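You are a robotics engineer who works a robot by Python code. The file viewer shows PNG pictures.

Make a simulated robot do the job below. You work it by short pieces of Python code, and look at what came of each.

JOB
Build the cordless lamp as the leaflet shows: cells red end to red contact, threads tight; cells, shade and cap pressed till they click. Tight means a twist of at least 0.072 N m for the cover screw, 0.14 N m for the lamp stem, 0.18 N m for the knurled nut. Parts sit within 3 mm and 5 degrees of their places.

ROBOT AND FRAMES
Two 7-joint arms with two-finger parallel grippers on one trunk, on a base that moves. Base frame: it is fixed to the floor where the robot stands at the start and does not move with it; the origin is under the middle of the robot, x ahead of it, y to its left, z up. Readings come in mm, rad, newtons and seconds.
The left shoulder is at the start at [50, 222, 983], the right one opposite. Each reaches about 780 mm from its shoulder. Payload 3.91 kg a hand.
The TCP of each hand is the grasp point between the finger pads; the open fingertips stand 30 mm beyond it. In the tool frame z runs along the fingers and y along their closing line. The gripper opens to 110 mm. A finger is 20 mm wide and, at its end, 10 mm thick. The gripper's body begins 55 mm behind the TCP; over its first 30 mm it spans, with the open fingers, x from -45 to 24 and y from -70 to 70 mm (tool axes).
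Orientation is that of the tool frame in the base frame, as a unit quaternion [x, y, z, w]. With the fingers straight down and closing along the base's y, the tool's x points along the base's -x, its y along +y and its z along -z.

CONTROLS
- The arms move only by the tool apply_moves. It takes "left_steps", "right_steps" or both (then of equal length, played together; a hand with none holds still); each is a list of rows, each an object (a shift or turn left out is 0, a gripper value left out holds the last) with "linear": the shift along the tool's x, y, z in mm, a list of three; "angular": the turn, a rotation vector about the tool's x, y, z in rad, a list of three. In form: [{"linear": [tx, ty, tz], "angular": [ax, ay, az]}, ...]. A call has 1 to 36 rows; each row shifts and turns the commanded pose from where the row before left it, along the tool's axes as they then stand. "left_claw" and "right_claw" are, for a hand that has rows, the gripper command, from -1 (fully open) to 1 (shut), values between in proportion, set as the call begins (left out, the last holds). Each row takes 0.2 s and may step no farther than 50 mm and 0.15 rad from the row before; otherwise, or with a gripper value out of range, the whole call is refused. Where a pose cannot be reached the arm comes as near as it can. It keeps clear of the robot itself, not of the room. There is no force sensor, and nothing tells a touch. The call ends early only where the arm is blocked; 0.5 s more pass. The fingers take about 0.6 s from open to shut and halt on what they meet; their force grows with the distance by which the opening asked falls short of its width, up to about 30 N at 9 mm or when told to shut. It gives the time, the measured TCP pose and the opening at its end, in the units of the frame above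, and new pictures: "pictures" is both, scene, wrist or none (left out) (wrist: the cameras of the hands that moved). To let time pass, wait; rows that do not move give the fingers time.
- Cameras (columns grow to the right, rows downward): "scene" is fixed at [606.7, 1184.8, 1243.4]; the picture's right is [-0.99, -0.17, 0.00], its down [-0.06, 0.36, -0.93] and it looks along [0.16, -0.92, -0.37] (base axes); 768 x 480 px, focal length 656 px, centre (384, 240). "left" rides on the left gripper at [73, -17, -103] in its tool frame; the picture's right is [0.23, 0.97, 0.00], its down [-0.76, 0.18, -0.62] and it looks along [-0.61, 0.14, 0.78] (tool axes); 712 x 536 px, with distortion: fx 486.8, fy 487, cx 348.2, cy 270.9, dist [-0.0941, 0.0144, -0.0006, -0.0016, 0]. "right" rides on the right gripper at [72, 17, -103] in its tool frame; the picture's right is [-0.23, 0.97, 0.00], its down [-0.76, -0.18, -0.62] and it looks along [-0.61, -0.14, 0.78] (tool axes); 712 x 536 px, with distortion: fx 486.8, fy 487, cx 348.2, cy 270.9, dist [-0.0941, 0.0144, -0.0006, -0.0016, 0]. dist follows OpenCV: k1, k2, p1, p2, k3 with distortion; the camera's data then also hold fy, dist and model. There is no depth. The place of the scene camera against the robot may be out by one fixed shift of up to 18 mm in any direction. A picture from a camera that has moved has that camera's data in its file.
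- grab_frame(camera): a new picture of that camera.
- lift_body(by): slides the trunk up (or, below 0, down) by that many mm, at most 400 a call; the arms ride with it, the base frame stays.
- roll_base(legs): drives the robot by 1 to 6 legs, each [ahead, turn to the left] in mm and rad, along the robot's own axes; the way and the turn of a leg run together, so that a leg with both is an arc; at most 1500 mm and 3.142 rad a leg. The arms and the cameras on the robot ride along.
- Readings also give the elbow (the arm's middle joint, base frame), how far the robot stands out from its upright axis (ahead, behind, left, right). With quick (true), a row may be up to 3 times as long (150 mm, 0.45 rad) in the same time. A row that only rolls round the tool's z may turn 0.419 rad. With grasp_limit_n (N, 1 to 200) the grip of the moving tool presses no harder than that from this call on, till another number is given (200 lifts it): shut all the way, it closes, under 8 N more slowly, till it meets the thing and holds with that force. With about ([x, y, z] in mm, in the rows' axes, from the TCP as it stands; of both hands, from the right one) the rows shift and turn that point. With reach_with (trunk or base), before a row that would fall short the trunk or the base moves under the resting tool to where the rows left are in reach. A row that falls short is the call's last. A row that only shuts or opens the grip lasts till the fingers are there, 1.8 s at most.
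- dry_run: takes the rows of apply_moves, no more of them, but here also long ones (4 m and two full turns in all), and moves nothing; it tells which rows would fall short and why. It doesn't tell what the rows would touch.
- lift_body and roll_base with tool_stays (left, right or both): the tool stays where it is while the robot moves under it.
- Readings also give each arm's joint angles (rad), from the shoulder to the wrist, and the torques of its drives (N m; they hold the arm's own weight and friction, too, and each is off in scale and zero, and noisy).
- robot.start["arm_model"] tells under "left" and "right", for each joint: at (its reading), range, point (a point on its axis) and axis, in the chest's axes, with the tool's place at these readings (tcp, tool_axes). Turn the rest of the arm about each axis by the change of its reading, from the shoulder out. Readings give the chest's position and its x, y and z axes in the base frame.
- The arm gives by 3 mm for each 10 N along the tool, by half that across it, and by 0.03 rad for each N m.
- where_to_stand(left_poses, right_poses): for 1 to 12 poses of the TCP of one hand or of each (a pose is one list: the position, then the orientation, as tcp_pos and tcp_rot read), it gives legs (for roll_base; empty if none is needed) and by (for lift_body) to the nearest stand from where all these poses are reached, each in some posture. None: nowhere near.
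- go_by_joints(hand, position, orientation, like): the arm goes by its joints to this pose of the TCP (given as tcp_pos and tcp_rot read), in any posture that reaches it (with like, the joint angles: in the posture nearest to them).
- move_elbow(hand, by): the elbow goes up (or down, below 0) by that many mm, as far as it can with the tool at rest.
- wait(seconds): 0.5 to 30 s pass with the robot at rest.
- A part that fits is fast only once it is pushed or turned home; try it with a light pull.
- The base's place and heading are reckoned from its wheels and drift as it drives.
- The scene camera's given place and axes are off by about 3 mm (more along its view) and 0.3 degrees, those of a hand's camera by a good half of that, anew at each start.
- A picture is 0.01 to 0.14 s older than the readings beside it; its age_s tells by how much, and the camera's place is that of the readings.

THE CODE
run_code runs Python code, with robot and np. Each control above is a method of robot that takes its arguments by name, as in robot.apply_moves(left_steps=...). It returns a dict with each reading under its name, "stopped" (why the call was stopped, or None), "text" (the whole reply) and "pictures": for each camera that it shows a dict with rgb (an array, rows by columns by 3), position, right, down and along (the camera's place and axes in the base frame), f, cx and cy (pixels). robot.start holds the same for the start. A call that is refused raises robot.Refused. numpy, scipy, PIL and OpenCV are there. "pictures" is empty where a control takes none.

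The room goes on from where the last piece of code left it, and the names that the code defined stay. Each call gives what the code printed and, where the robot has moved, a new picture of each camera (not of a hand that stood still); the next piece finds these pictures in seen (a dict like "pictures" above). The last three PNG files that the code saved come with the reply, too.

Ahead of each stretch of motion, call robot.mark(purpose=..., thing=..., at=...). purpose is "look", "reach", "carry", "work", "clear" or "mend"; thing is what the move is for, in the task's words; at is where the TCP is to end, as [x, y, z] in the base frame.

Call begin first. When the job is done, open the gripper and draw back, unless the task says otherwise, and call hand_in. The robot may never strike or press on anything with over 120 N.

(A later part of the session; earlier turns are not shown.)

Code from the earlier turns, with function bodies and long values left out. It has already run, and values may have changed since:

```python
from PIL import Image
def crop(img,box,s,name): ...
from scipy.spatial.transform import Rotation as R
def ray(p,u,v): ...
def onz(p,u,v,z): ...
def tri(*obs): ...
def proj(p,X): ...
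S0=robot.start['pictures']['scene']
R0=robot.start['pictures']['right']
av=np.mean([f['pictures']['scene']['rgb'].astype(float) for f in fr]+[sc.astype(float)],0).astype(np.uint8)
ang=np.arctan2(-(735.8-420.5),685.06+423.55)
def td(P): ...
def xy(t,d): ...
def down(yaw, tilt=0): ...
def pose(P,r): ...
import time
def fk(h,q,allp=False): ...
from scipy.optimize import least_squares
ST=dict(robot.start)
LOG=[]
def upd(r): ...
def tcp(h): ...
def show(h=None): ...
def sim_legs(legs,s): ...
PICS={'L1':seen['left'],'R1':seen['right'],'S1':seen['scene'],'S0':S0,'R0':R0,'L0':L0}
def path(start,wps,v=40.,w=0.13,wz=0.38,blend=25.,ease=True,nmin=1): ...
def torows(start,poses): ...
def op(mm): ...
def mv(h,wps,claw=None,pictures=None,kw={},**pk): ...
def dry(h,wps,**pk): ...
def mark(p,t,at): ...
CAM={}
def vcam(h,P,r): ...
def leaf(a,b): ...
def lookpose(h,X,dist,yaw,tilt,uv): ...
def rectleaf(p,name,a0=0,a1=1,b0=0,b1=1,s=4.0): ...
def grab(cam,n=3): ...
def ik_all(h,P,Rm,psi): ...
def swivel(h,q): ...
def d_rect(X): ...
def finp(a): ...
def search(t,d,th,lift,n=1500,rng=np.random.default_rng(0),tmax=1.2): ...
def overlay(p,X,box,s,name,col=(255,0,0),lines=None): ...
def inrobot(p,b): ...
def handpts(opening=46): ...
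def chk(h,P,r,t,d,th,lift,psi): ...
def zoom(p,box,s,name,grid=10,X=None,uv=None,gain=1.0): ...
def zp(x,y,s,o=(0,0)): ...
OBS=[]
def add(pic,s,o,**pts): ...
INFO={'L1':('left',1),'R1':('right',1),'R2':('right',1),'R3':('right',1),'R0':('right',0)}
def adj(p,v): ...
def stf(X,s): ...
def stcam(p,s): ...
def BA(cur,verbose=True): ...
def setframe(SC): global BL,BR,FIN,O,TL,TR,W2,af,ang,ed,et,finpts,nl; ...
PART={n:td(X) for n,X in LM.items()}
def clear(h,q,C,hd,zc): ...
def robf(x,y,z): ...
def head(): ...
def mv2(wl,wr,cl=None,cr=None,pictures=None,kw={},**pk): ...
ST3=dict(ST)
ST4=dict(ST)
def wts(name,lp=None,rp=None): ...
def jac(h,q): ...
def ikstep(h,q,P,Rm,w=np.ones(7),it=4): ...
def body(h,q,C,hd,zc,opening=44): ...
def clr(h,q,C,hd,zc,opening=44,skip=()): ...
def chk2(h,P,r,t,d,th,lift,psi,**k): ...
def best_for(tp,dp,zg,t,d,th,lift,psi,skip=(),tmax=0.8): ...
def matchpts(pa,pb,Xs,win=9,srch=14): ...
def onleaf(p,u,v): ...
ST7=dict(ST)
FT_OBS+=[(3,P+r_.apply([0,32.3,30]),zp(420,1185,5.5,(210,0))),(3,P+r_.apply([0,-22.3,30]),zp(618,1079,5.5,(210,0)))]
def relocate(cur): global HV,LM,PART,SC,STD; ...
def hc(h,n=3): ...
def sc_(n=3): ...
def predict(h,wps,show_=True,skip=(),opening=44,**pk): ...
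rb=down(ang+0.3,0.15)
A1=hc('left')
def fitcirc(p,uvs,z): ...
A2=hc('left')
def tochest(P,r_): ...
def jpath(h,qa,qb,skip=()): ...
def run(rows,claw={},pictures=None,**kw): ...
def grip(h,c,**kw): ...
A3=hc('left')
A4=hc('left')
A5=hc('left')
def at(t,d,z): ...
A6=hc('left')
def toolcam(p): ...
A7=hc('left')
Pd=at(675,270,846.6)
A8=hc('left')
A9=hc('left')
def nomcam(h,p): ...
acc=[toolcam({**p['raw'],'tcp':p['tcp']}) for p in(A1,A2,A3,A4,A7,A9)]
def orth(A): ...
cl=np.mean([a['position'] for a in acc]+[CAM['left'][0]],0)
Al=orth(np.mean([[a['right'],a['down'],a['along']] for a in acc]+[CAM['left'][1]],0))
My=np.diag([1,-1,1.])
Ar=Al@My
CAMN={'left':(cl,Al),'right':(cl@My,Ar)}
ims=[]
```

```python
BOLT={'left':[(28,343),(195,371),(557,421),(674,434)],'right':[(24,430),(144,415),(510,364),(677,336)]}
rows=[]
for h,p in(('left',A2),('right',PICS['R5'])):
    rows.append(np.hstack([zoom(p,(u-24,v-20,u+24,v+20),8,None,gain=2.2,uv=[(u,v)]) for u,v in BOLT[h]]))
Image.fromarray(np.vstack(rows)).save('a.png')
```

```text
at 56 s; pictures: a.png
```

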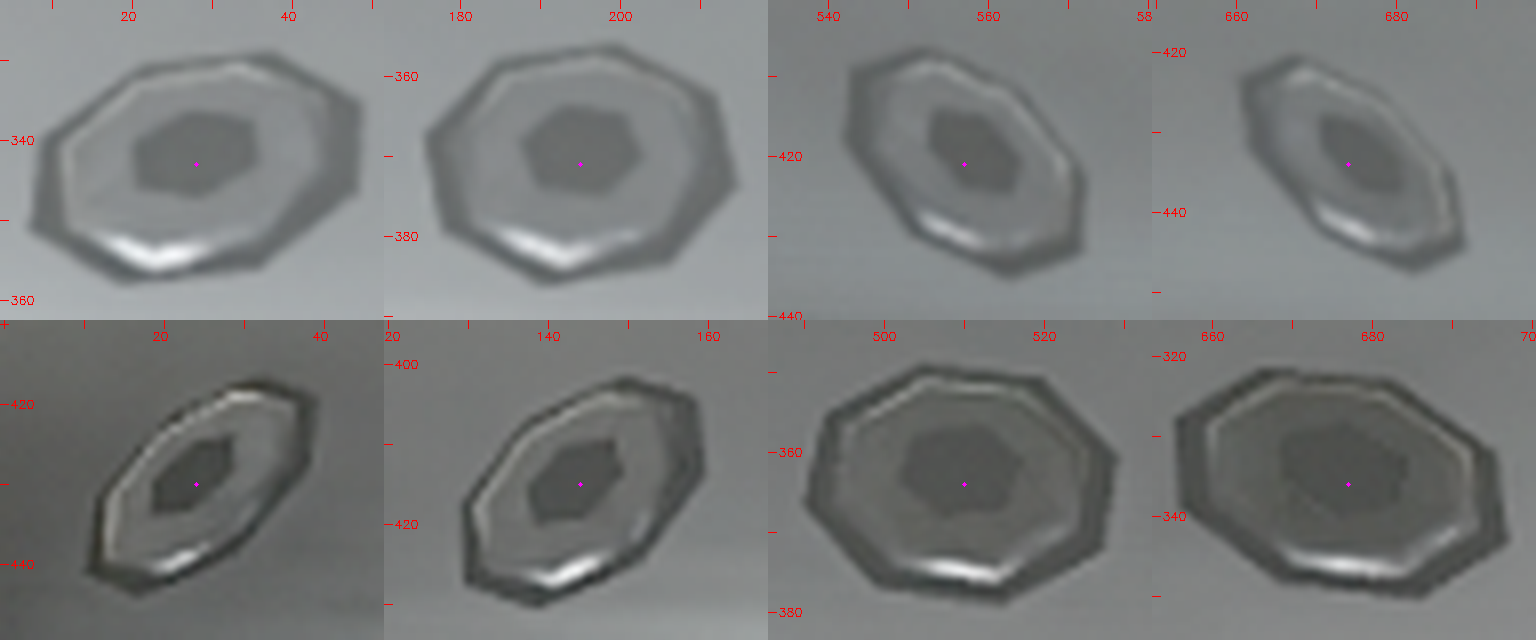

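```python
FING=[('left',110,-1,1,(167.6,128.5)),('left',110,-1,-1,(167.2,185.4)),('left',110,1,1,(525.9,202.5)),('left',110,1,-1,(501.2,250.2)),('left',44.7,-1,1,(279.5,150.4)),('left',44.7,1,1,(428.9,182.1)),('left',44.7,1,-1,(409.6,232.4)),
('right',43.8,-1,1,(271.2,178.4)),('right',43.8,-1,-1,(289.8,229.9)),('right',43.8,1,1,(420.6,146.9)),('right',109.8,-1,1,(174.4,200.4)),('right',109.8,-1,-1,(197.9,247.5)),('right',109.8,1,1,(531.8,124.9)),('right',109.8,1,-1,(532.6,183.1))]
BOLT={'left':[(27.9,341.7),(195,369.3),(558.2,419.6),(675.6,432.6)],'right':[(23.6,428.8),(143.4,414.6),(510,362.3),(676.5,334.3)]}
def lt(l,h): return np.array(l[h+'_tcp_pos']),R.from_quat(l[h+'_tcp_rot'])
TCPS={'R0':lt(robot.start,'right'),'L1':lt(LOG[0],'left'),'R1':lt(LOG[0],'right'),'R2':lt(LOG[1],'right'),'R3':lt(LOG[2],'right'),'R4':lt(ST3,'right'),'L2':lt(ST3,'left'),'R5':lt(ST4,'right'),'R10':lt(ST7,'right'),'L6':lt(ST7,'left')}
def reg(name,p,stand):
    PICS[name]=p['raw'];INFO[name]=(p['hand'],stand);TCPS[name]=p['tcp']
for n,p in dict(A1=A1,A2=A2,A3=A3,A4=A4).items(): reg(n,p,3)
add('A1',3.5,(150,0),stud0=(637,366),pR0=(397,121),pL0=(879,381),plus0=(338,238),c40=(835,152),c60=(627,28),c50=(916,22))
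add('A2',3.5,(150,0),stud0=(665,642),pR0=(321,260),pL0=(993,609),plus0=(253,394),c40=(945,301),c60=(653,127),c50=(1072,126))
add('A3',2.8,(190,40),stud0=(353,265),pR0=(142,40),pL0=(571,266),plus0=(97,134),c40=(532,65))
add('A4',2.8,(190,40),stud0=(440,596),pR0=(97,207),plus0=(45,314),c40=(705,231),c60=(421,77),c50=(832,70))
add('S',8,(0,200),stud0=(890,590),pR0=(1092,672),pL0=(733,857))
INTR={k:R0[k] for k in('f','fy','cx','cy','dist')}
def toolpose(p,T,h,lam=0.5):
    """tool pose: blend of the TCP reading (lam) and the pose implied by the camera's given place"""
    c,A=CAMN[h];Rm=orth(np.array([p['right'],p['down'],p['along']]).T@A);r1=R.from_matrix(Rm);P1=np.array(p['position'])-r1.apply(c)
    r_=r1*R.from_rotvec((r1.inv()*T[1]).as_rotvec()*lam);return P1*(1-lam)+T[0]*lam,r_
def mount(h,v):
    c,A=CAMN[h];return adj({**INTR,'position':c,'right':A[0],'down':A[1],'along':A[2]},v)
def place(m,P,r_):
    q=dict(m);q['position']=P+r_.apply(m['position'])
    for k in('right','down','along'):q[k]=r_.apply(m[k])
    return q
def BA2(cur,lam=0.5,noise=(0.35,1.3),verbose=True):
    names=sorted({n for _,n,_ in OBS});names=[n for n in names if sum(o[1]==n for o in OBS)>1]
    stands=sorted(({s for _,s in INFO.values()}|{f[0] for f in FT_OBS})-{cur});pics=list(INFO)
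    TP={k:toolpose(PICS[k],TCPS[k],INFO[k][0],lam) for k in pics}
    X0=[tri(*[(PICS[p],*uv) for p,m,uv in OBS if m==n])[0] for n in names];ix={n:i for i,n in enumerate(names)}
    by={k:([ix[n] for p,n,uv in OBS if p==k and n in ix],np.array([uv for p,n,uv in OBS if p==k and n in ix])) for k in pics+['S']}
    a=25+3*len(stands);b=a+6*len(pics)
    def un(x): return x[:6],{'left':x[6:12],'right':x[12:18]},x[18:25],{**{s:x[25+3*i:28+3*i] for i,s in enumerate(stands)},cur:np.zeros(3)},x[a:b].reshape(-1,6),x[b:].reshape(-1,3)
    def res(x,parts=False):
        sv,hv,g,st,pn,X=un(x);Cs=adj(S0,sv);M={h:mount(h,hv[h]) for h in hv};e={}
        e['S']=((proj(Cs,X[by['S'][0]])-by['S'][1])/0.6).ravel()
        for k,n in zip(pics,pn):
            h,s=INFO[k];P,r_=TP[k];c=stcam(place(M[h],P+n[:3]*noise[0],R.from_rotvec(n[3:]*noise[1]/1000)*r_),st[s])
            if len(by[k][0]): e[k]=((proj(c,X[by[k][0]])-by[k][1])/0.6).ravel()
        e['ft']=np.concatenate([(proj(Cs,stf(P,st[s]))[0]-uv)/1.0 for s,P,uv in FT_OBS])
        e['fing']=np.concatenate([(proj(M[h],[sx*g[0],sy*(w/2+g[1]),g[2]])[0]-uv)/0.7 for h,w,sy,sx,uv in FING])
        e['bolt']=np.concatenate([((proj(M[h],[[g[3],y,g[4]] for y in(-g[5],-g[6],g[6],g[5])])-np.array(BOLT[h]))/0.4).ravel() for h in M])
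        e['prior']=np.concatenate([sv/30,[(g[2]-30)/0.4],pn.ravel()]+[hv[h]/np.array([1.5,1.5,1.5,3,3,3]) for h in hv]+[st[s]/np.array([20,20,30]) for s in stands])
        return e if parts else np.concatenate(list(e.values()))
    x0=np.r_[np.zeros(18),9.5,0,30,22,-62,47,29,np.zeros(b-25),np.ravel(X0)]
    sol=least_squares(res,x0,loss='soft_l1',x_scale='jac',max_nfev=25);sv,hv,g,st,pn,X=un(sol.x)
    if verbose:
        print('cost',round(sol.cost,1),'scene',sv,'hands',hv,'geom',g,'stands',st);print({k:round(float(np.sqrt((v**2).mean())),2) for k,v in res(sol.x,True).items()})
    return adj(S0,sv),hv,st,dict(zip(names,X)),dict(zip(pics,pn))
t0=time.time()
for lam in (0,0.5,1): out=BA2(3,lam)
print(time.time()-t0)
```

```text
cost 75.0 scene [-12.49   7.27   1.82   2.53   3.45   4.7 ] hands {'left': array([-0.13, -0.85, -1.17,  0.18, -0.6 ,  2.96]), 'right': array([-0.85,  0.07, -0.82,  0.4 , -0.55, -1.1 ])} geom [  9.6    0.84  30.38  22.22 -62.78  46.71  25.66] stands {0: array([ 2.93,  3.68, -0.79]), 1: array([ 0.03, -1.51, -0.73]), 2: array([ -3.52,  -4.36, -17.68]), 3: array([0., 0., 0.])}
{'S': 0.84, 'L1': 0.4, 'R1': 0.48, 'R2': 0.41, 'R3': 0.52, 'R0': 0.31, 'R4': 0.42, 'R5': 0.75, 'R10': 0.49, 'L6': 0.64, 'L2': 0.96, 'A1': 0.6, 'A2': 0.24, 'A3': 0.37, 'A4': 0.48, 'ft': 1.57, 'fing': 0.84, 'bolt': 0.54, 'prior': 0.91}
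cost 45.0 scene [-17.06   8.29   0.29   4.25   6.92   5.09] hands {'left': array([ 0.27, -0.94, -1.92, -3.1 , -2.48,  2.29]), 'right': array([-1.12,  0.02, -1.55, -2.36, -0.21, -1.  ])} geom [  9.63   0.91  29.87  23.19 -63.89  46.22  25.39] stands {0: array([ 1.85, -0.1 , -2.85]), 1: array([ 1.23, -4.88, -4.8 ]), 2: array([ -2.35,  -9.31, -16.84]), 3: array([0., 0., 0.])}
{'S': 0.54, 'L1': 0.44, 'R1': 0.42, 'R2': 0.38, 'R3': 0.42, 'R0': 0.34, 'R4': 0.41, 'R5': 0.59, 'R10': 0.46, 'L6': 0.33, 'L2': 0.27, 'A1': 0.22, 'A2': 0.3, 'A3': 0.39, 'A4': 0.39, 'ft': 0.47, 'fing': 0.67, 'bolt': 0.34, 'prior': 0.62}
cost 91.8 scene [-10.41   7.15   1.54   2.15   1.82   5.06] hands {'left': array([-0.09, -0.75, -1.14,  1.36, -1.  ,  3.47]), 'right': array([-0.88,  0.09, -0.78,  0.43, -0.08, -1.23])} geom [  9.6    0.84  30.43  22.17 -62.75  46.71  25.65] stands {0: array([ 2.82,  4.82, -0.42]), 1: array([ 0.33, -1.18, -0.91]), 2: array([ -4.08,  -4.66, -15.36]), 3: array([0., 0., 0.])}
{'S': 0.94, 'L1': 0.55, 'R1': 0.43, 'R2': 0.45, 'R3': 0.41, 'R0': 0.37, 'R4': 0.46, 'R5': 0.82, 'R10': 0.54, 'L6': 0.99, 'L2': 1.51, 'A1': 0.79, 'A2': 0.33, 'A3': 0.49, 'A4': 0.41, 'ft': 2.15, 'fing': 0.91, 'bolt': 0.53, 'prior': 0.93}
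63.25479865074158
at 56 s; pictures: none, as the robot has not moved
```

```python
_ls=least_squares
def least_squares(f,x0,**k):
    if k.get('x_scale')=='jac':
        x=np.array(x0,float)
        for it in range(7):
            e=f(x);w=1/np.sqrt(np.sqrt(1+(e/2)**2));J=np.array([(f(x+1e-3*np.eye(len(x))[i])-e)/1e-3 for i in range(len(x))]).T
            dx=np.linalg.lstsq(J*w[:,None],-e*w,rcond=None)[0];x=x+dx
            if np.abs(dx).max()<0.02:break
        class S_:pass
        s=S_();s.x=x;s.cost=0.5*(f(x)**2).sum();s.cov=np.linalg.pinv(J.T@J);global COV;COV=s.cov;return s
    return _ls(f,x0,**k)
for lam in (0,1,0.5): out=BA2(3,lam)
print(np.sqrt(np.diag(COV))[:25])
for h in('left','right'):
    m=mount(h,out[1][h]);print(h,m['position'],m['along'])
print({n:(td(X).round(1).tolist(),float(X[2].round(1))) for n,X in out[3].items()})
```

```text
cost 58.2 scene [-16.96   8.15   0.89   3.98   6.76   5.11] hands {'left': array([ 0.2 , -1.13, -1.6 , -3.56, -1.97,  2.08]), 'right': array([-1.07, -0.13, -1.24, -2.27, -0.5 , -0.72])} geom [  9.63   0.86  30.04  23.09 -63.53  46.25  25.41] stands {0: array([ 2.18,  0.47, -3.27]), 1: array([ 0.82, -4.06, -4.29]), 2: array([ -2.47,  -8.2 , -19.17]), 3: array([0., 0., 0.])}
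{'S': 0.57, 'L1': 0.35, 'R1': 0.44, 'R2': 0.37, 'R3': 0.53, 'R0': 0.34, 'R4': 0.43, 'R5': 0.57, 'R10': 0.47, 'L6': 0.37, 'L2': 0.34, 'A1': 0.28, 'A2': 0.29, 'A3': 0.4, 'A4': 0.38, 'ft': 0.51, 'fing': 0.69, 'bolt': 0.42, 'prior': 0.62}
cost 54.5 scene [-16.94   8.6    0.54   4.5    6.62   5.03] hands {'left': array([ 0.34, -0.88, -2.1 , -2.91, -2.78,  2.55]), 'right': array([-1.21,  0.01, -1.73, -2.95,  0.42, -0.81])} geom [  9.64   0.95  29.82  23.34 -64.1   46.17  25.36] stands {0: array([ 2.41,  1.27, -3.23]), 1: array([ 1.59, -4.08, -4.94]), 2: array([ -2.72,  -8.79, -18.25]), 3: array([0., 0., 0.])}
{'S': 0.53, 'L1': 0.48, 'R1': 0.44, 'R2': 0.42, 'R3': 0.38, 'R0': 0.36, 'R4': 0.46, 'R5': 0.57, 'R10': 0.5, 'L6': 0.42, 'L2': 0.66, 'A1': 0.27, 'A2': 0.35, 'A3': 0.41, 'A4': 0.43, 'ft': 0.58, 'fing': 0.64, 'bolt': 0.35, 'prior': 0.55}
cost 49.0 scene [-16.95   8.38   0.68   4.24   6.67   5.09] hands {'left': array([ 0.27, -1.02, -1.84, -3.29, -2.37,  2.31]), 'right': array([-1.14, -0.07, -1.48, -2.65, -0.06, -0.75])} geom [  9.64   0.9   29.93  23.22 -63.8   46.21  25.38] stands {0: array([ 2.3 ,  0.9 , -3.24]), 1: array([ 1.21, -4.05, -4.61]), 2: array([ -2.59,  -8.49, -18.69]), 3: array([0., 0., 0.])}
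{'S': 0.54, 'L1': 0.41, 'R1': 0.43, 'R2': 0.39, 'R3': 0.42, 'R0': 0.35, 'R4': 0.42, 'R5': 0.57, 'R10': 0.46, 'L6': 0.39, 'L2': 0.5, 'A1': 0.25, 'A2': 0.28, 'A3': 0.39, 'A4': 0.38, 'ft': 0.52, 'fing': 0.66, 'bolt': 0.38, 'prior': 0.5}
[0.98 0.96 1.69 1.15 1.04 1.27 0.17 0.3  0.44 1.35 1.07 0.66 0.16 0.3
 0.44 1.35 1.08 0.62 0.07 0.13 0.36 0.32 0.44 0.28 0.16]
left [  74.01  -17.26 -103.38] [-0.61  0.14  0.78]
right [  73.26   16.19 -103.68] [-0.61 -0.14  0.78]
{'b1fl': ([1030.0, 207.3], 785.4), 'b1fr': ([750.2, 208.6], 786.5), 'b1nl': ([1029.4, 128.1], 784.7), 'b1nr': ([749.8, 129.8], 785.0), 'b2f': ([438.6, 290.0], 784.9), 'b2n': ([439.2, 210.0], 786.6), 'b2nr': ([140.4, 211.4], 785.8), 'blue': ([929.3, 168.0], 795.3), 'c40': ([1017.4, 429.2], 795.5), 'c50': ([1016.9, 407.0], 796.4), 'c60': ([980.9, 428.3], 799.1), 'cap': ([923.0, 584.2], 794.4), 'fa': ([501.1, 349.9], 815.2), 'hole': ([525.1, 222.4], 811.3), 'lfBL': ([841.8, 377.0], 788.3), 'nut': ([318.6, 393.2], 791.5), 'orange': ([989.5, 167.6], 798.4), 'p13': ([637.5, 401.0], 875.0), 'p14': ([557.3, 392.9], 876.2), 'p15': ([477.1, 382.3], 874.8), 'pL0': ([1041.6, 454.0], 805.1), 'pR0': ([957.4, 454.7], 805.6), 'plus0': ([956.7, 487.7], 782.6), 'ring': ([991.9, 322.1], 785.8), 'scr1': ([409.8, 230.3], 798.7), 'scr2': ([408.8, 270.7], 796.4), 'shadetop': ([671.5, 133.9], 823.6), 'sleeve': ([1082.9, 75.4], 790.2), 'spacer': ([363.8, 491.5], 793.8), 'stemtop': ([339.3, 261.2], 1015.2), 'stud0': ([999.3, 454.0], 841.4), 'tabc': ([1198.3, -2.4], 777.8), 'tip': ([500.3, 33.5], 784.7), 'w1': ([205.4, 160.0], 794.1), 'washer': ([248.4, 71.8], 784.9), 'white': ([264.3, 255.9], 832.0), 'yellow': ([177.2, 243.5], 809.1)}
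at 56 s; pictures: none, as the robot has not moved
```

```python
SC,HV,STD,LM,PN=out;ZT=779.7;setframe(SC);PART.update({n:td(X) for n,X in LM.items()})
MT={h:mount(h,HV[h]) for h in HV}
def mk(h,p,T,opening=None):
    P,r_=toolpose(p,T,h);q=place(MT[h],P,r_);q.update(rgb=p['rgb'],raw=p,tcp=T,T=(P,r_),hand=h,open=opening);return q
def hc(h,n=3): return mk(h,grab(h,n),tcp(h),ST[h+'_opening'])
def intool(p):
    q=dict(MT[p['hand']]);q['rgb']=p['rgb'];return q
def old(k):
    h,s=INFO[k];P,r_=toolpose(PICS[k],TCPS[k],h);n=PN[k];q=stcam(place(MT[h],P+n[:3]*0.35,R.from_rotvec(n[3:]*1.3/1000)*r_),STD[s]);q['rgb']=PICS[k]['rgb'];return q
A5n=dict(old('A4'));A5n['rgb']=A5['rgb'];A9=mk('left',A9['raw'],A9['tcp'])
c0=LM['stud0'][:2];ux=(LM['pL0']-LM['pR0'])[:2];ux/=np.linalg.norm(ux);uy=np.array([ux[1],-ux[0]])
def loc(X): return np.array([(X[:2]-c0)@ux,(X[:2]-c0)@uy,X[2]-ZT])
o=(150,0);ZF=782.7
for n,uv in dict(neg_in_bot1=(1247,303),neg_in_bot2=(1178,395),clipbot=(997,338),clipbot2=(978,366),c6bot=(652,143),c5bot=(1143,137),c5bot2=(1122,165),red_out_bot=(268,548),red_in_bot=(293,557)).items(): print(n,loc(onz(A5n,*zp(*uv,3.5,o),ZF)))
for z in (797,799,801):
  print(z,{n:loc(onz(A5n,*zp(*uv,3.5,o),z))[:2].round(1).tolist() for n,uv in dict(n1=(1290,373),n2=(1311,390),n3=(1222,489),n4=(1200,474),r1=(238,630),r2=(265,637),r3=(232,722),r4=(201,712),rr=(489,72),rr2=(520,88)).items()})
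for z in (794,795.5,797):
  print(z,{n:loc(onz(A5n,*zp(*uv,3.5,o),z))[:2].round(1).tolist() for n,uv in dict(c4a=(1010,402),c4b=(1059,432),c4c=(1040,457),c4d=(991,428),c5a=(1166,197),c5c=(1201,257),c5d=(1146,225),c6a=(650,203),c6d=(631,230),c6c=(688,261)).items()})
zoom(PICS['R7'],(360,0,560,160),7,'a.png',gain=1.2)
```

```text
neg_in_bot1 [ 34.07 -41.01   3.  ]
neg_in_bot2 [ 34.74 -30.34   3.  ]
clipbot [ 16.28 -26.12   3.  ]
clipbot2 [ 16.43 -22.85   3.  ]
c6bot [-20.4  -25.88   3.  ]
c5bot [ 16.01 -48.02   3.  ]
c5bot2 [ 15.99 -45.13   3.  ]
red_out_bot [-35.61  31.32   3.  ]
red_in_bot [-32.91  31.07   3.  ]
797 {'n1': [34.4, -41.9], 'n2': [37.1, -41.6], 'n3': [37.1, -30.0], 'n4': [34.3, -30.1], 'r1': [-35.6, 31.4], 'r2': [-33.0, 30.8], 'r3': [-32.4, 43.1], 'r4': [-35.7, 43.5], 'rr': [-35.9, -29.8], 'rr2': [-33.3, -29.8]}
799 {'n1': [33.3, -42.5], 'n2': [35.9, -42.2], 'n3': [35.9, -30.7], 'n4': [33.2, -30.9], 'r1': [-35.7, 29.7], 'r2': [-33.1, 29.2], 'r3': [-32.5, 41.3], 'r4': [-35.8, 41.7], 'rr': [-36.0, -30.5], 'rr2': [-33.5, -30.6]}
801 {'n1': [32.2, -43.0], 'n2': [34.8, -42.8], 'n3': [34.8, -31.5], 'n4': [32.1, -31.6], 'r1': [-35.8, 28.1], 'r2': [-33.2, 27.5], 'r3': [-32.7, 39.5], 'r4': [-35.9, 39.8], 'rr': [-36.1, -31.3], 'rr2': [-33.6, -31.4]}
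794 {'c4a': [16.6, -25.8], 'c4b': [22.2, -25.7], 'c4c': [22.3, -22.7], 'c4d': [16.6, -22.8], 'c5a': [16.4, -47.6], 'c5c': [22.3, -45.1], 'c5d': [16.5, -44.9], 'c6a': [-19.8, -25.6], 'c6d': [-20.1, -22.7], 'c6c': [-14.6, -22.7]}
795.5 {'c4a': [15.9, -26.4], 'c4b': [21.5, -26.3], 'c4c': [21.6, -23.4], 'c4d': [16.0, -23.5], 'c5a': [15.8, -48.0], 'c5c': [21.6, -45.5], 'c5d': [15.9, -45.3], 'c6a': [-20.0, -26.2], 'c6d': [-20.3, -23.4], 'c6c': [-14.9, -23.4]}
797 {'c4a': [15.3, -27.0], 'c4b': [20.8, -26.9], 'c4c': [20.9, -24.0], 'c4d': [15.4, -24.1], 'c5a': [15.2, -48.3], 'c5c': [20.9, -45.9], 'c5d': [15.3, -45.7], 'c6a': [-20.3, -26.8], 'c6d': [-20.5, -24.0], 'c6c': [-15.2, -24.0]}
at 56 s; pictures: a.png
```

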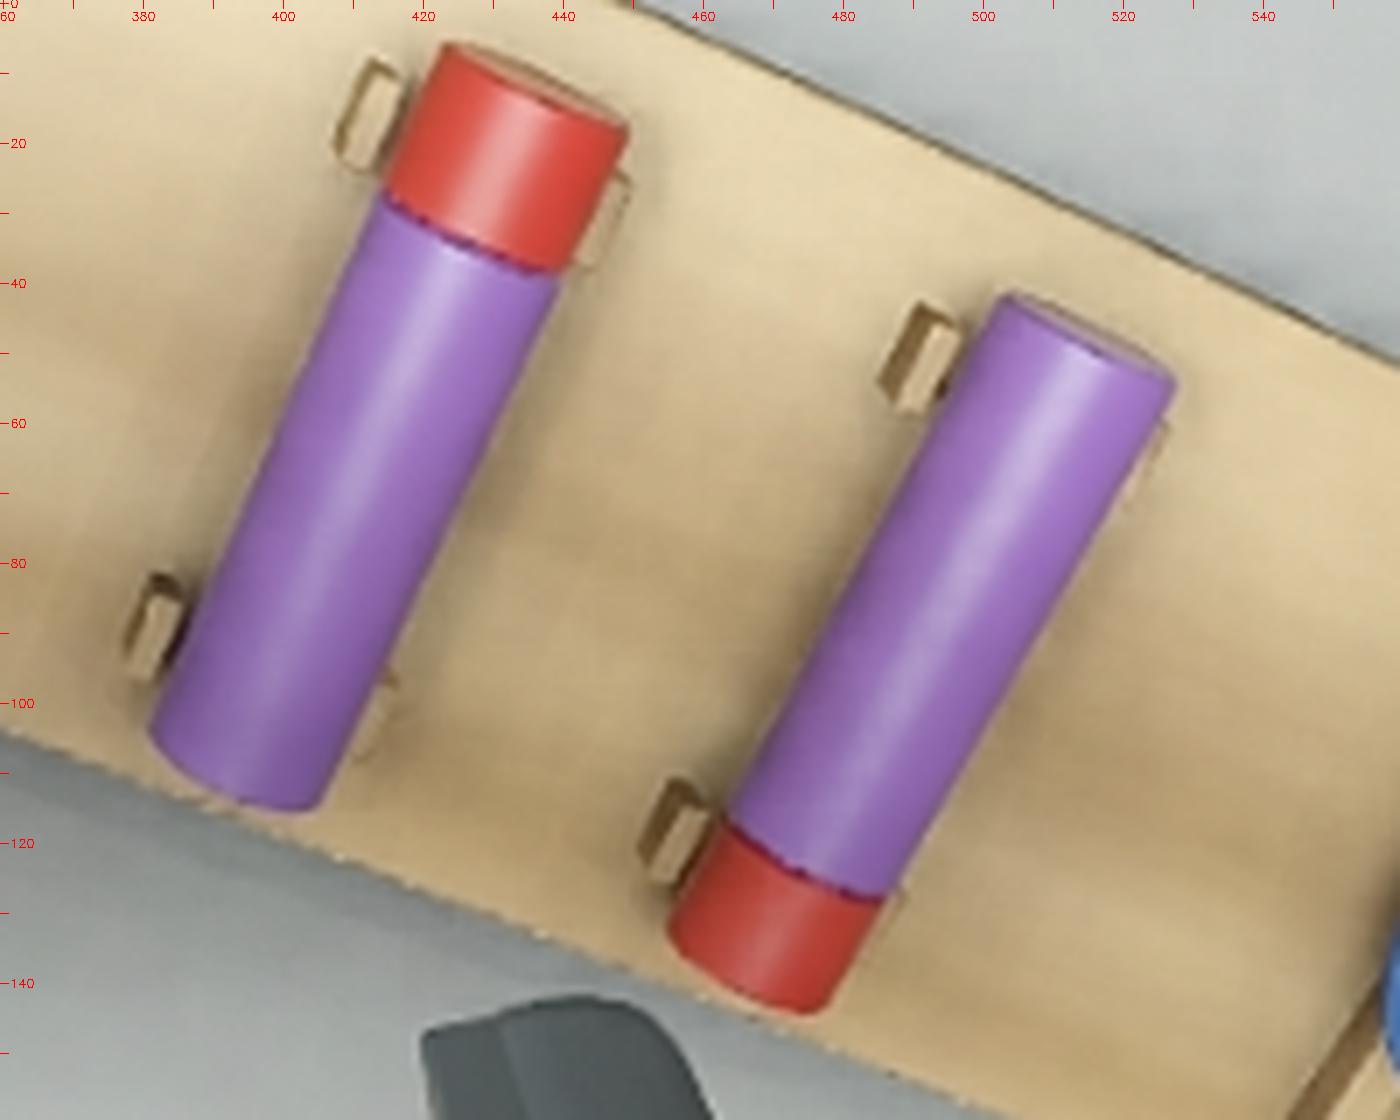

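```python
from scipy.ndimage import map_coordinates,gaussian_filter
from scipy.spatial import ConvexHull
def circ(C,rad,axis=(0,0,1),n=48,a0=0,a1=2*np.pi):
    a=np.array(axis,float);a/=np.linalg.norm(a);u=np.array([1.,0,0]) if abs(a[0])<0.9 else np.array([0,1.,0]);u-=a*(u@a);u/=np.linalg.norm(u);v=np.cross(a,u)
    t=np.linspace(a0,a1,n,endpoint=False);return np.array(C)+rad*(np.outer(np.cos(t),u)+np.outer(np.sin(t),v))
def hulldist(uv,pts):
    E=ConvexHull(uv).equations;return (pts@E[:,:2].T+E[:,2]).max(1)
def hullsamp(uv,step=3):
    H=uv[ConvexHull(uv).vertices];H=np.vstack([H,H[:1]]);s=np.r_[0,np.cumsum(np.linalg.norm(np.diff(H,axis=0),axis=1))]
    t=np.arange(0,s[-1],step);P=np.c_[np.interp(t,s,H[:,0]),np.interp(t,s,H[:,1])];T=np.roll(P,-1,0)-np.roll(P,1,0);T/=np.linalg.norm(T,axis=1)[:,None]
    N=np.c_[T[:,1],-T[:,0]];N*=np.sign(((P-P.mean(0))*N).sum(1))[:,None];return P,N
def fingermask(p,P):
    """True where image points are hidden by the fingers or the gripper's body"""
    if p.get('open') is None: return np.zeros(len(P),bool)
    m=MT[p['hand']];w=p['open']/2;bad=np.zeros(len(P),bool)
    for s in(-1,1):
        for X in([[x,s*y,z] for x in(-10.5,10.5) for y in(w,w+11) for z in(30.5,0)],[[x,s*y,z] for x in(-11,11) for y in(w,w+15.5) for z in(11,-50)]):
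            bad|=hulldist(proj(m,X),P)<2.5
    e=proj(m,[[23,y,-54] for y in np.linspace(-70,70,30)]);bad|=P[:,1]>np.interp(P[:,0],e[:,0],e[:,1])-4
    return bad
def edges(p,P,N,k,feat=None,sign=0):
    img=p['rgb'].astype(float) if feat is None else feat(p['rgb'].astype(float))[...,None]
    s=np.arange(-k-1,k+1.01,0.25);Q=P[:,None,:]+s[None,:,None]*N[:,None,:]
    V=np.stack([map_coordinates(img[...,c],[Q[...,1],Q[...,0]],order=1,mode='nearest') for c in range(img.shape[2])],-1)
    V=gaussian_filter(V,(0,2.5,0));D=np.gradient(V,axis=1)*4;G=np.linalg.norm(D,axis=2) if sign==0 else D[...,0]*sign
    G[:,:4]=0;G[:,-4:]=0;i=G.argmax(1);g=G.max(1);ii=np.clip(i,1,len(s)-2);a,b,c=[G[np.arange(len(P)),ii+d] for d in(-1,0,1)]
    E=P+(s[ii]+0.25*np.clip((a-c)/(2*(a-2*b+c)-1e-9),-1,1))[:,None]*N
    H_,W_=img.shape[:2];ok=(i>4)&(i<len(s)-5)&(E[:,0]>2)&(E[:,0]<W_-3)&(E[:,1]>2)&(E[:,1]<H_-3)&~fingermask(p,E)
    return E[ok],g[ok]
def fit(model,x0,views,ks=(6,3,2),gmin=4,prior=None,feat=None,sign=0,draw=None,keep=None,s=5):
    """model(x) -> list of convex 3D point sets whose projected outlines are image edges"""
    x=np.array(x0,float)
    for k in ks:
        data=[]
        for p in views:
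            for j,X in enumerate(model(x)):
                P,N=hullsamp(proj(p,X),2 if 'dist' in p else 1);E,g=edges(p,P,N,k,feat,sign);E=E[g>gmin]
                if keep is not None:E=E[keep(p,j,E)]
                data.append((p,j,E))
        def res(v):
            M=model(v);e=[hulldist(proj(p,M[j]),E) for p,j,E in data if len(E)]
            if prior is not None:e.append((v-np.array(x0))/np.array(prior)*2)
            return np.concatenate(e)
        sol=_ls(res,x,loss='cauchy',f_scale=0.6,diff_step=None,x_scale=1.0,jac='3-point');x=sol.x
    e=res(x);print('fit',x,'n',len(e),'median',np.median(np.abs(e)).round(2))
    if draw:
        ims=[]
        for p in views:
            uv=np.vstack([hullsamp(proj(p,X),4 if 'dist' in p else 2)[0] for X in model(x)]);lo=uv.min(0)-14;hi=uv.max(0)+14
            sc=min(12,700/(hi-lo).max()) if len(views)>1 else min(12,900/(hi-lo).max())
            ims.append(zoom(p,(int(lo[0]),int(lo[1]),int(hi[0]),int(hi[1])),sc,None,uv=uv,gain=1.3))
        Hh=max(i.shape[0] for i in ims);Image.fromarray(np.hstack([np.pad(i,((0,Hh-i.shape[0]),(0,4),(0,0))) for i in ims])).save(draw)
    return x
def cellm(x):
    a=np.array([np.cos(x[3]/100),np.sin(x[3]/100),0]);return [np.vstack([circ(x[:3]+s*a*x[4]/2,x[5],a) for s in(-1,1)])]
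cf=lambda im:np.maximum(im[...,2]-im[...,1],im[...,0]-im[...,1]-60)
Sv=dict(SC);Sv['rgb']=av
CELL={}
for n,t,f in(('c2',805,'a.png'),('c1',859,'b.png')):
    vs=[old('R5'),Sv]+([old('L1')] if n=='c2' else [])
    CELL[n]=fit(cellm,np.r_[xy(t,168),799,ang*100,65,9],vs,feat=cf,sign=-1,draw=f,prior=[20,20,20,20,3,1]);print(td(CELL[n]),CELL[n][3]/100-ang)
B1=np.array([tri((A9,*zp(1301-884,631,2.6,(190,0))),(sc_(),331,224))[0]]);print(onz(A9,*zp(1301-884,631,2.6,(190,0)),841.4),onz(A9,*zp(979-884,282,2.6,(190,0)),805.4))
for t in (805,859):
  for yaw in (0,np.pi): print(t,yaw,ik_all('left',*tochest(np.r_[xy(t,168),825],down(ang+yaw)),1.5)[:1])
for yaw in (np.pi/2,-np.pi/2): print('site',yaw,ik_all('left',*tochest(np.r_[xy(678,272),825],down(ang+yaw)),1.5))
```

```text
fit [824.5  290.7  801.25 -31.    58.     7.41] n 167 median 0.36
[799.54 165.91] -0.003117056247586847
fit [842.85 343.75 801.18 -29.49  62.9    8.26] n 129 median 0.17
[855.66 167.37] 0.012003229449967956
[884.33 137.77 841.4 ] [873.11  96.7  805.4 ]
805 0 [array([ 1.37,  1.15, -1.72,  2.33,  1.28, -1.39,  1.22])]
805 3.141592653589793 [array([ 1.37,  1.15, -1.72,  2.33,  1.28, -1.39, -1.92])]
859 0 [array([ 1.21,  1.34, -1.55,  2.3 ,  1.29, -1.39,  1.  ])]
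859 3.141592653589793 [array([ 1.21,  1.34, -1.55,  2.3 ,  1.29, -1.39, -2.14])]
site 1.5707963267948966 [array([ 1.46,  0.57, -1.74,  1.83,  1.42, -1.38,  2.86]), array([ 1.46,  0.57, -1.74,  1.83, -1.72,  1.38, -0.28])]
site -1.5707963267948966 [array([ 1.46,  0.57, -1.74,  1.83,  1.42, -1.38, -0.28]), array([ 1.46,  0.57, -1.74,  1.83, -1.72,  1.38,  2.86])]
at 56 s; pictures: a.png, b.png
```

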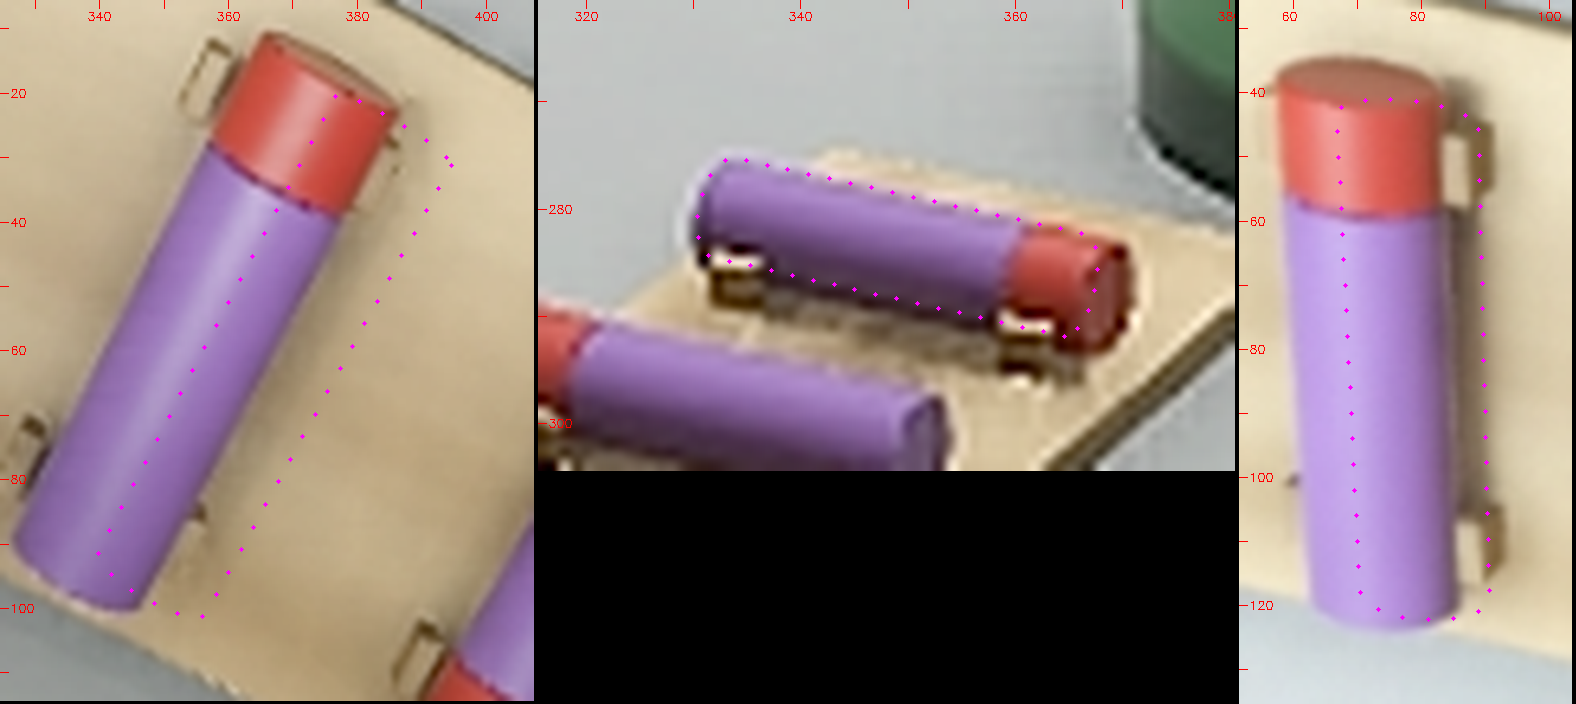

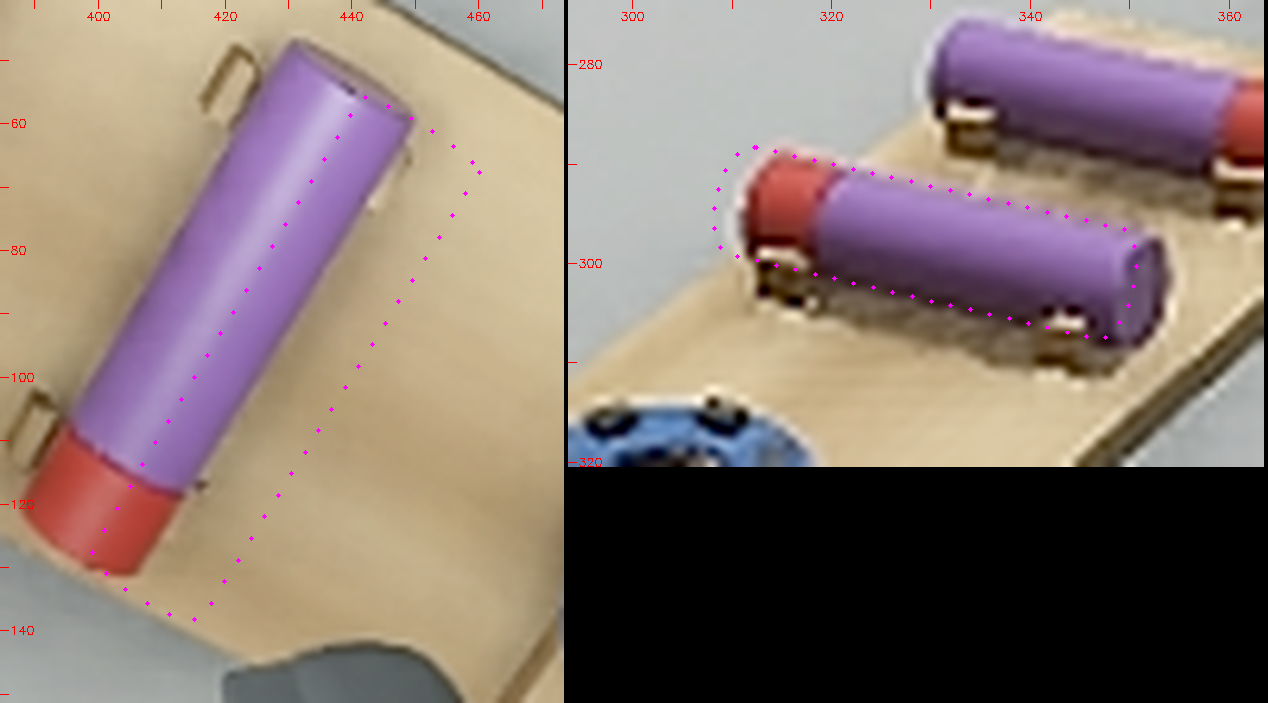

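```python
def cf(im):
    s=im.sum(2)+30;return 255*((im[...,0]+im[...,2]-2*im[...,1])/s)
for n,uv,f in(('c2',(354,58),'a.png'),('c1',(418,91),'b.png')):
    vs=[old('R5'),Sv]+([old('L1')] if n=='c2' else [])
    CELL[n]=fit(cellm,np.r_[onz(vs[0],*uv,799),ang*100,65,9],vs,feat=cf,sign=-1,draw=f,prior=[20,20,20,20,3,1],gmin=2);print(td(CELL[n]),CELL[n][3]/100-ang)
```

```text
fit [824.24 282.25 795.58 -30.43  63.58   8.61] n 315 median 0.2
[791.41 168.21] 0.0026475543532764045
fit [840.62 334.94 795.67 -30.24  63.23   8.78] n 214 median 0.16
[846.59 167.91] 0.0044676233413847855
at 56 s; pictures: a.png, b.png
```

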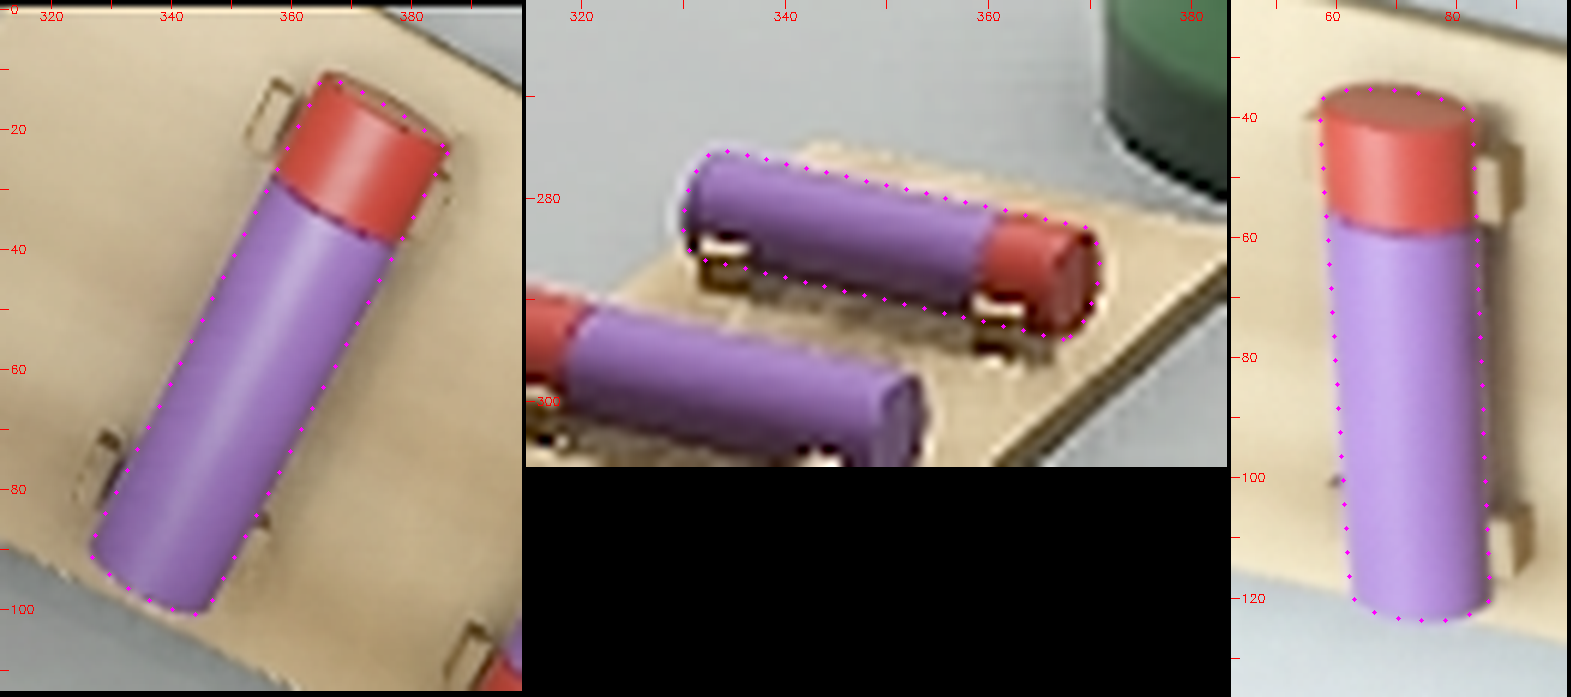

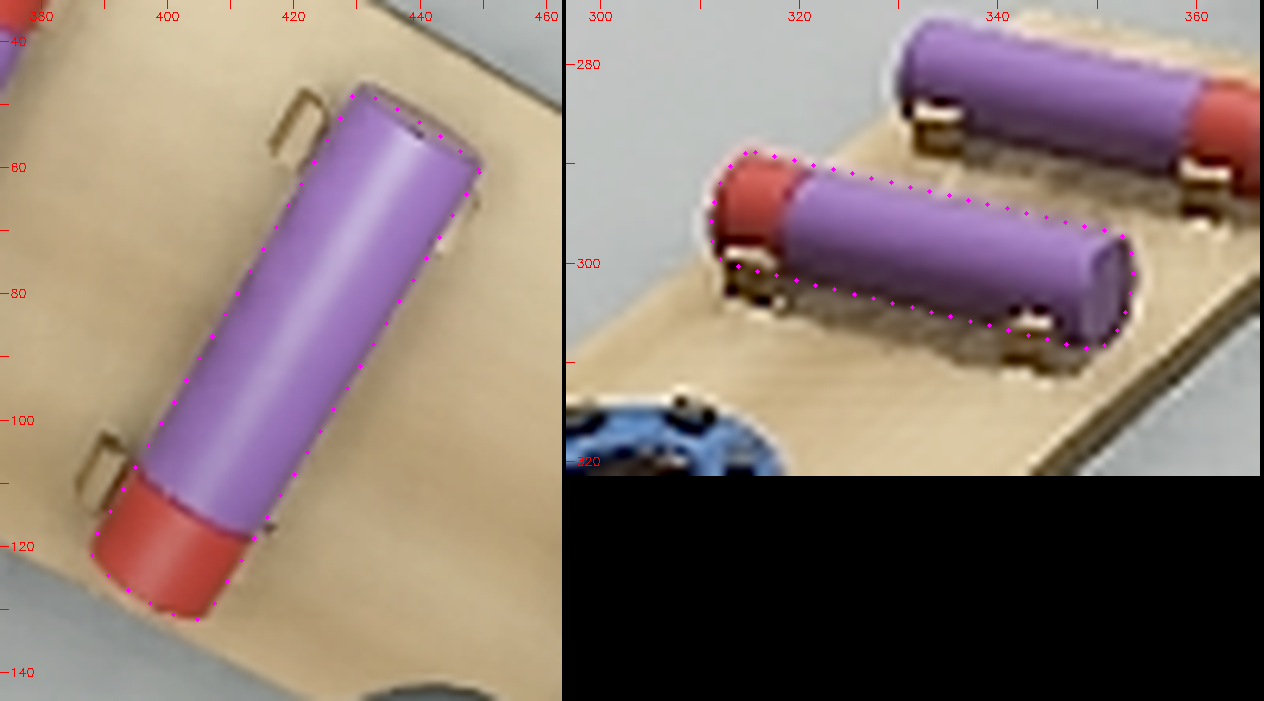

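```python
def est(h):
    return hc(h,1)['T']
c=CELL['c1'];rc=down(c[3]/100);Pc=np.r_[c[:2],821.5]
P0,r0=tcp('left')
wp=[(P0+[0,0,55],rb),(np.r_[xy(790,200),900],rc),(Pc+[0,0,50],rc)]
predict('left',wp)
mark('reach','cell',Pc)
mv('left',wp,claw=op(34),v=38);show('left')
B2=hc('left')
x=fit(cellm,np.r_[c[:4],65,9],[B2],feat=cf,sign=-1,draw='a.png',prior=[20,20,0.3,20,0.5,0.3],gmin=2,ks=(10,4,2));print(x-np.r_[c[:4],65,9],B2['T'][0],B2['T'][1].apply([0,0,1000]))
```

```text
q end [ 1.5   1.33 -1.67  2.36  1.44 -1.46  1.05] min [ 1.5   0.57 -1.68  1.96  1.31 -1.54  1.05] max [ 1.57  1.33 -1.62  2.36  1.52 -1.46  1.72] err 0.0 swivel 1.51 {'leaf': 74, 'wall': 356, 'stem': 261, 'white': 313, 'shade': 57, 'cover': 411}
left [838.5 336.5 872.2] td [847.43 165.42] z-axis [0.004, -0.003, -1.0] open 33.6 q [1.522, 1.337, -1.693, 2.37, 1.436, -1.459, 1.059] elbow [759.7, 612.4, 1097.2]
base [464.5, 173.4, -0.32] chest [469.0, 173.0, 1103.7] t 58.7
fit [839.91 335.58 795.66 -30.5   64.72   8.76] n 215 median 0.25
[-0.71  0.63 -0.01 -0.26 -0.28 -0.24] [838.55 335.81 872.64] [   3.38   -2.23 -999.99]
at 59 s; pictures: scene, left, a.png
```

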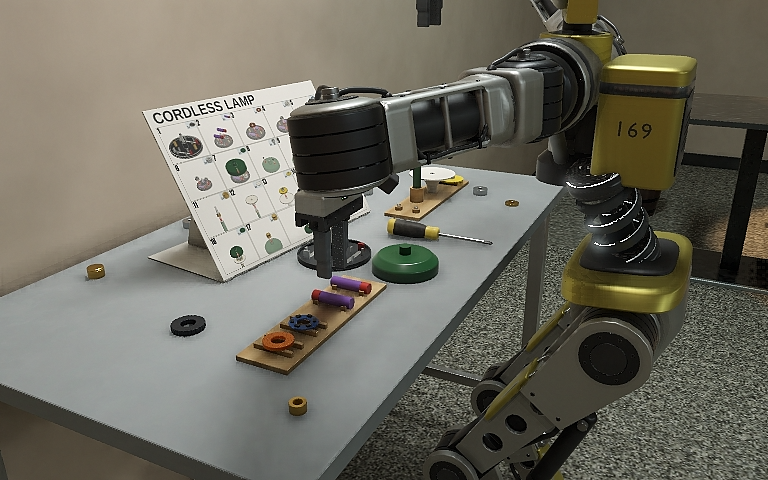

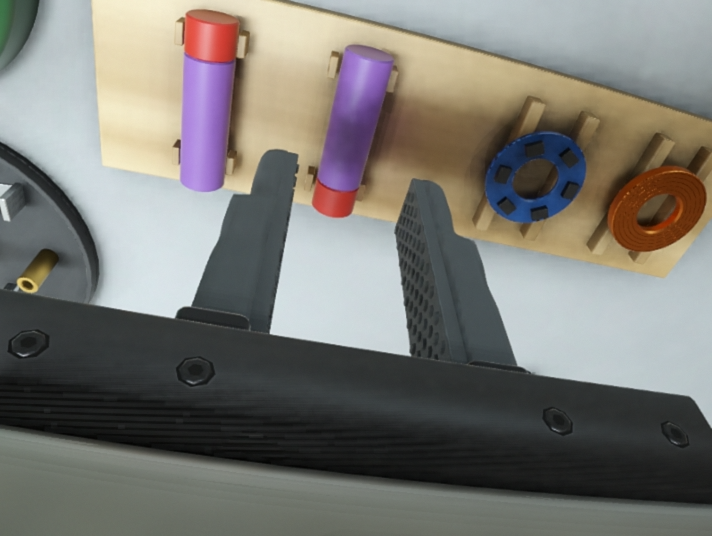

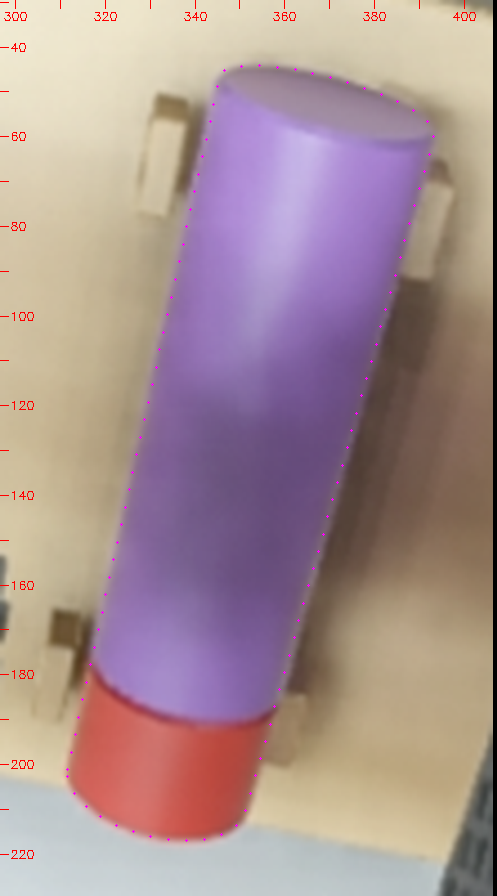

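```python
def cur(h):
    return toolpose(robot.grab_frame(camera=h)['pictures'][h],tcp(h),h)
def mv(h,wps,claw=None,pictures=None,kw={},**pk):
    s=cur(h);return run({h:torows(s,path(s,wps,**pk))},{h:claw},pictures,**kw)
def mv2(wl,wr,cl=None,cr=None,pictures=None,kw={},**pk):
    sl,sr=cur('left'),cur('right');n=max(len(path(sl,wl,**pk)),len(path(sr,wr,**pk)))
    return run({'left':torows(sl,path(sl,wl,nmin=n,**pk)),'right':torows(sr,path(sr,wr,nmin=n,**pk))},{'left':cl,'right':cr},pictures,**kw)
def err(h,P,r_):
    Q,q=cur(h);print(h,'at',Q,'off',Q-P,'rot off mrad',(q*r_.inv()).as_rotvec()*1000,'open',ST[h+'_opening'],'q7',ST[h+'_joint angles'][6])
Pc=np.r_[x[:2],821.3];rc=down(x[3]/100)
mark('reach','cell',Pc)
mv('left',[(Pc,rc)],v=25);err('left',Pc,rc)
B3=hc('left')
grip('left',1);B4=hc('left')
xc=fit(cellm,np.r_[x[:4],65,9],[B4],feat=cf,sign=-1,draw='a.png',prior=[20,20,20,20,0.2,0.3],gmin=2,ks=(6,4,2))
P,r_=B4['T'];print('cell in tool',r_.inv().apply(xc[:3]-P))
```

```text
left at [839.74 334.86 820.29] off [-0.17 -0.72 -1.01] rot off mrad [ 7.29 -2.22  1.16] open 33.6 q7 1.079
opening 16.8
fit [839.74 335.08 795.83 -30.66  65.     8.92] n 127 median 0.24
cell in tool [ 0.13 -0.03 24.23]
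at 61 s; pictures: scene, left, a.png
```

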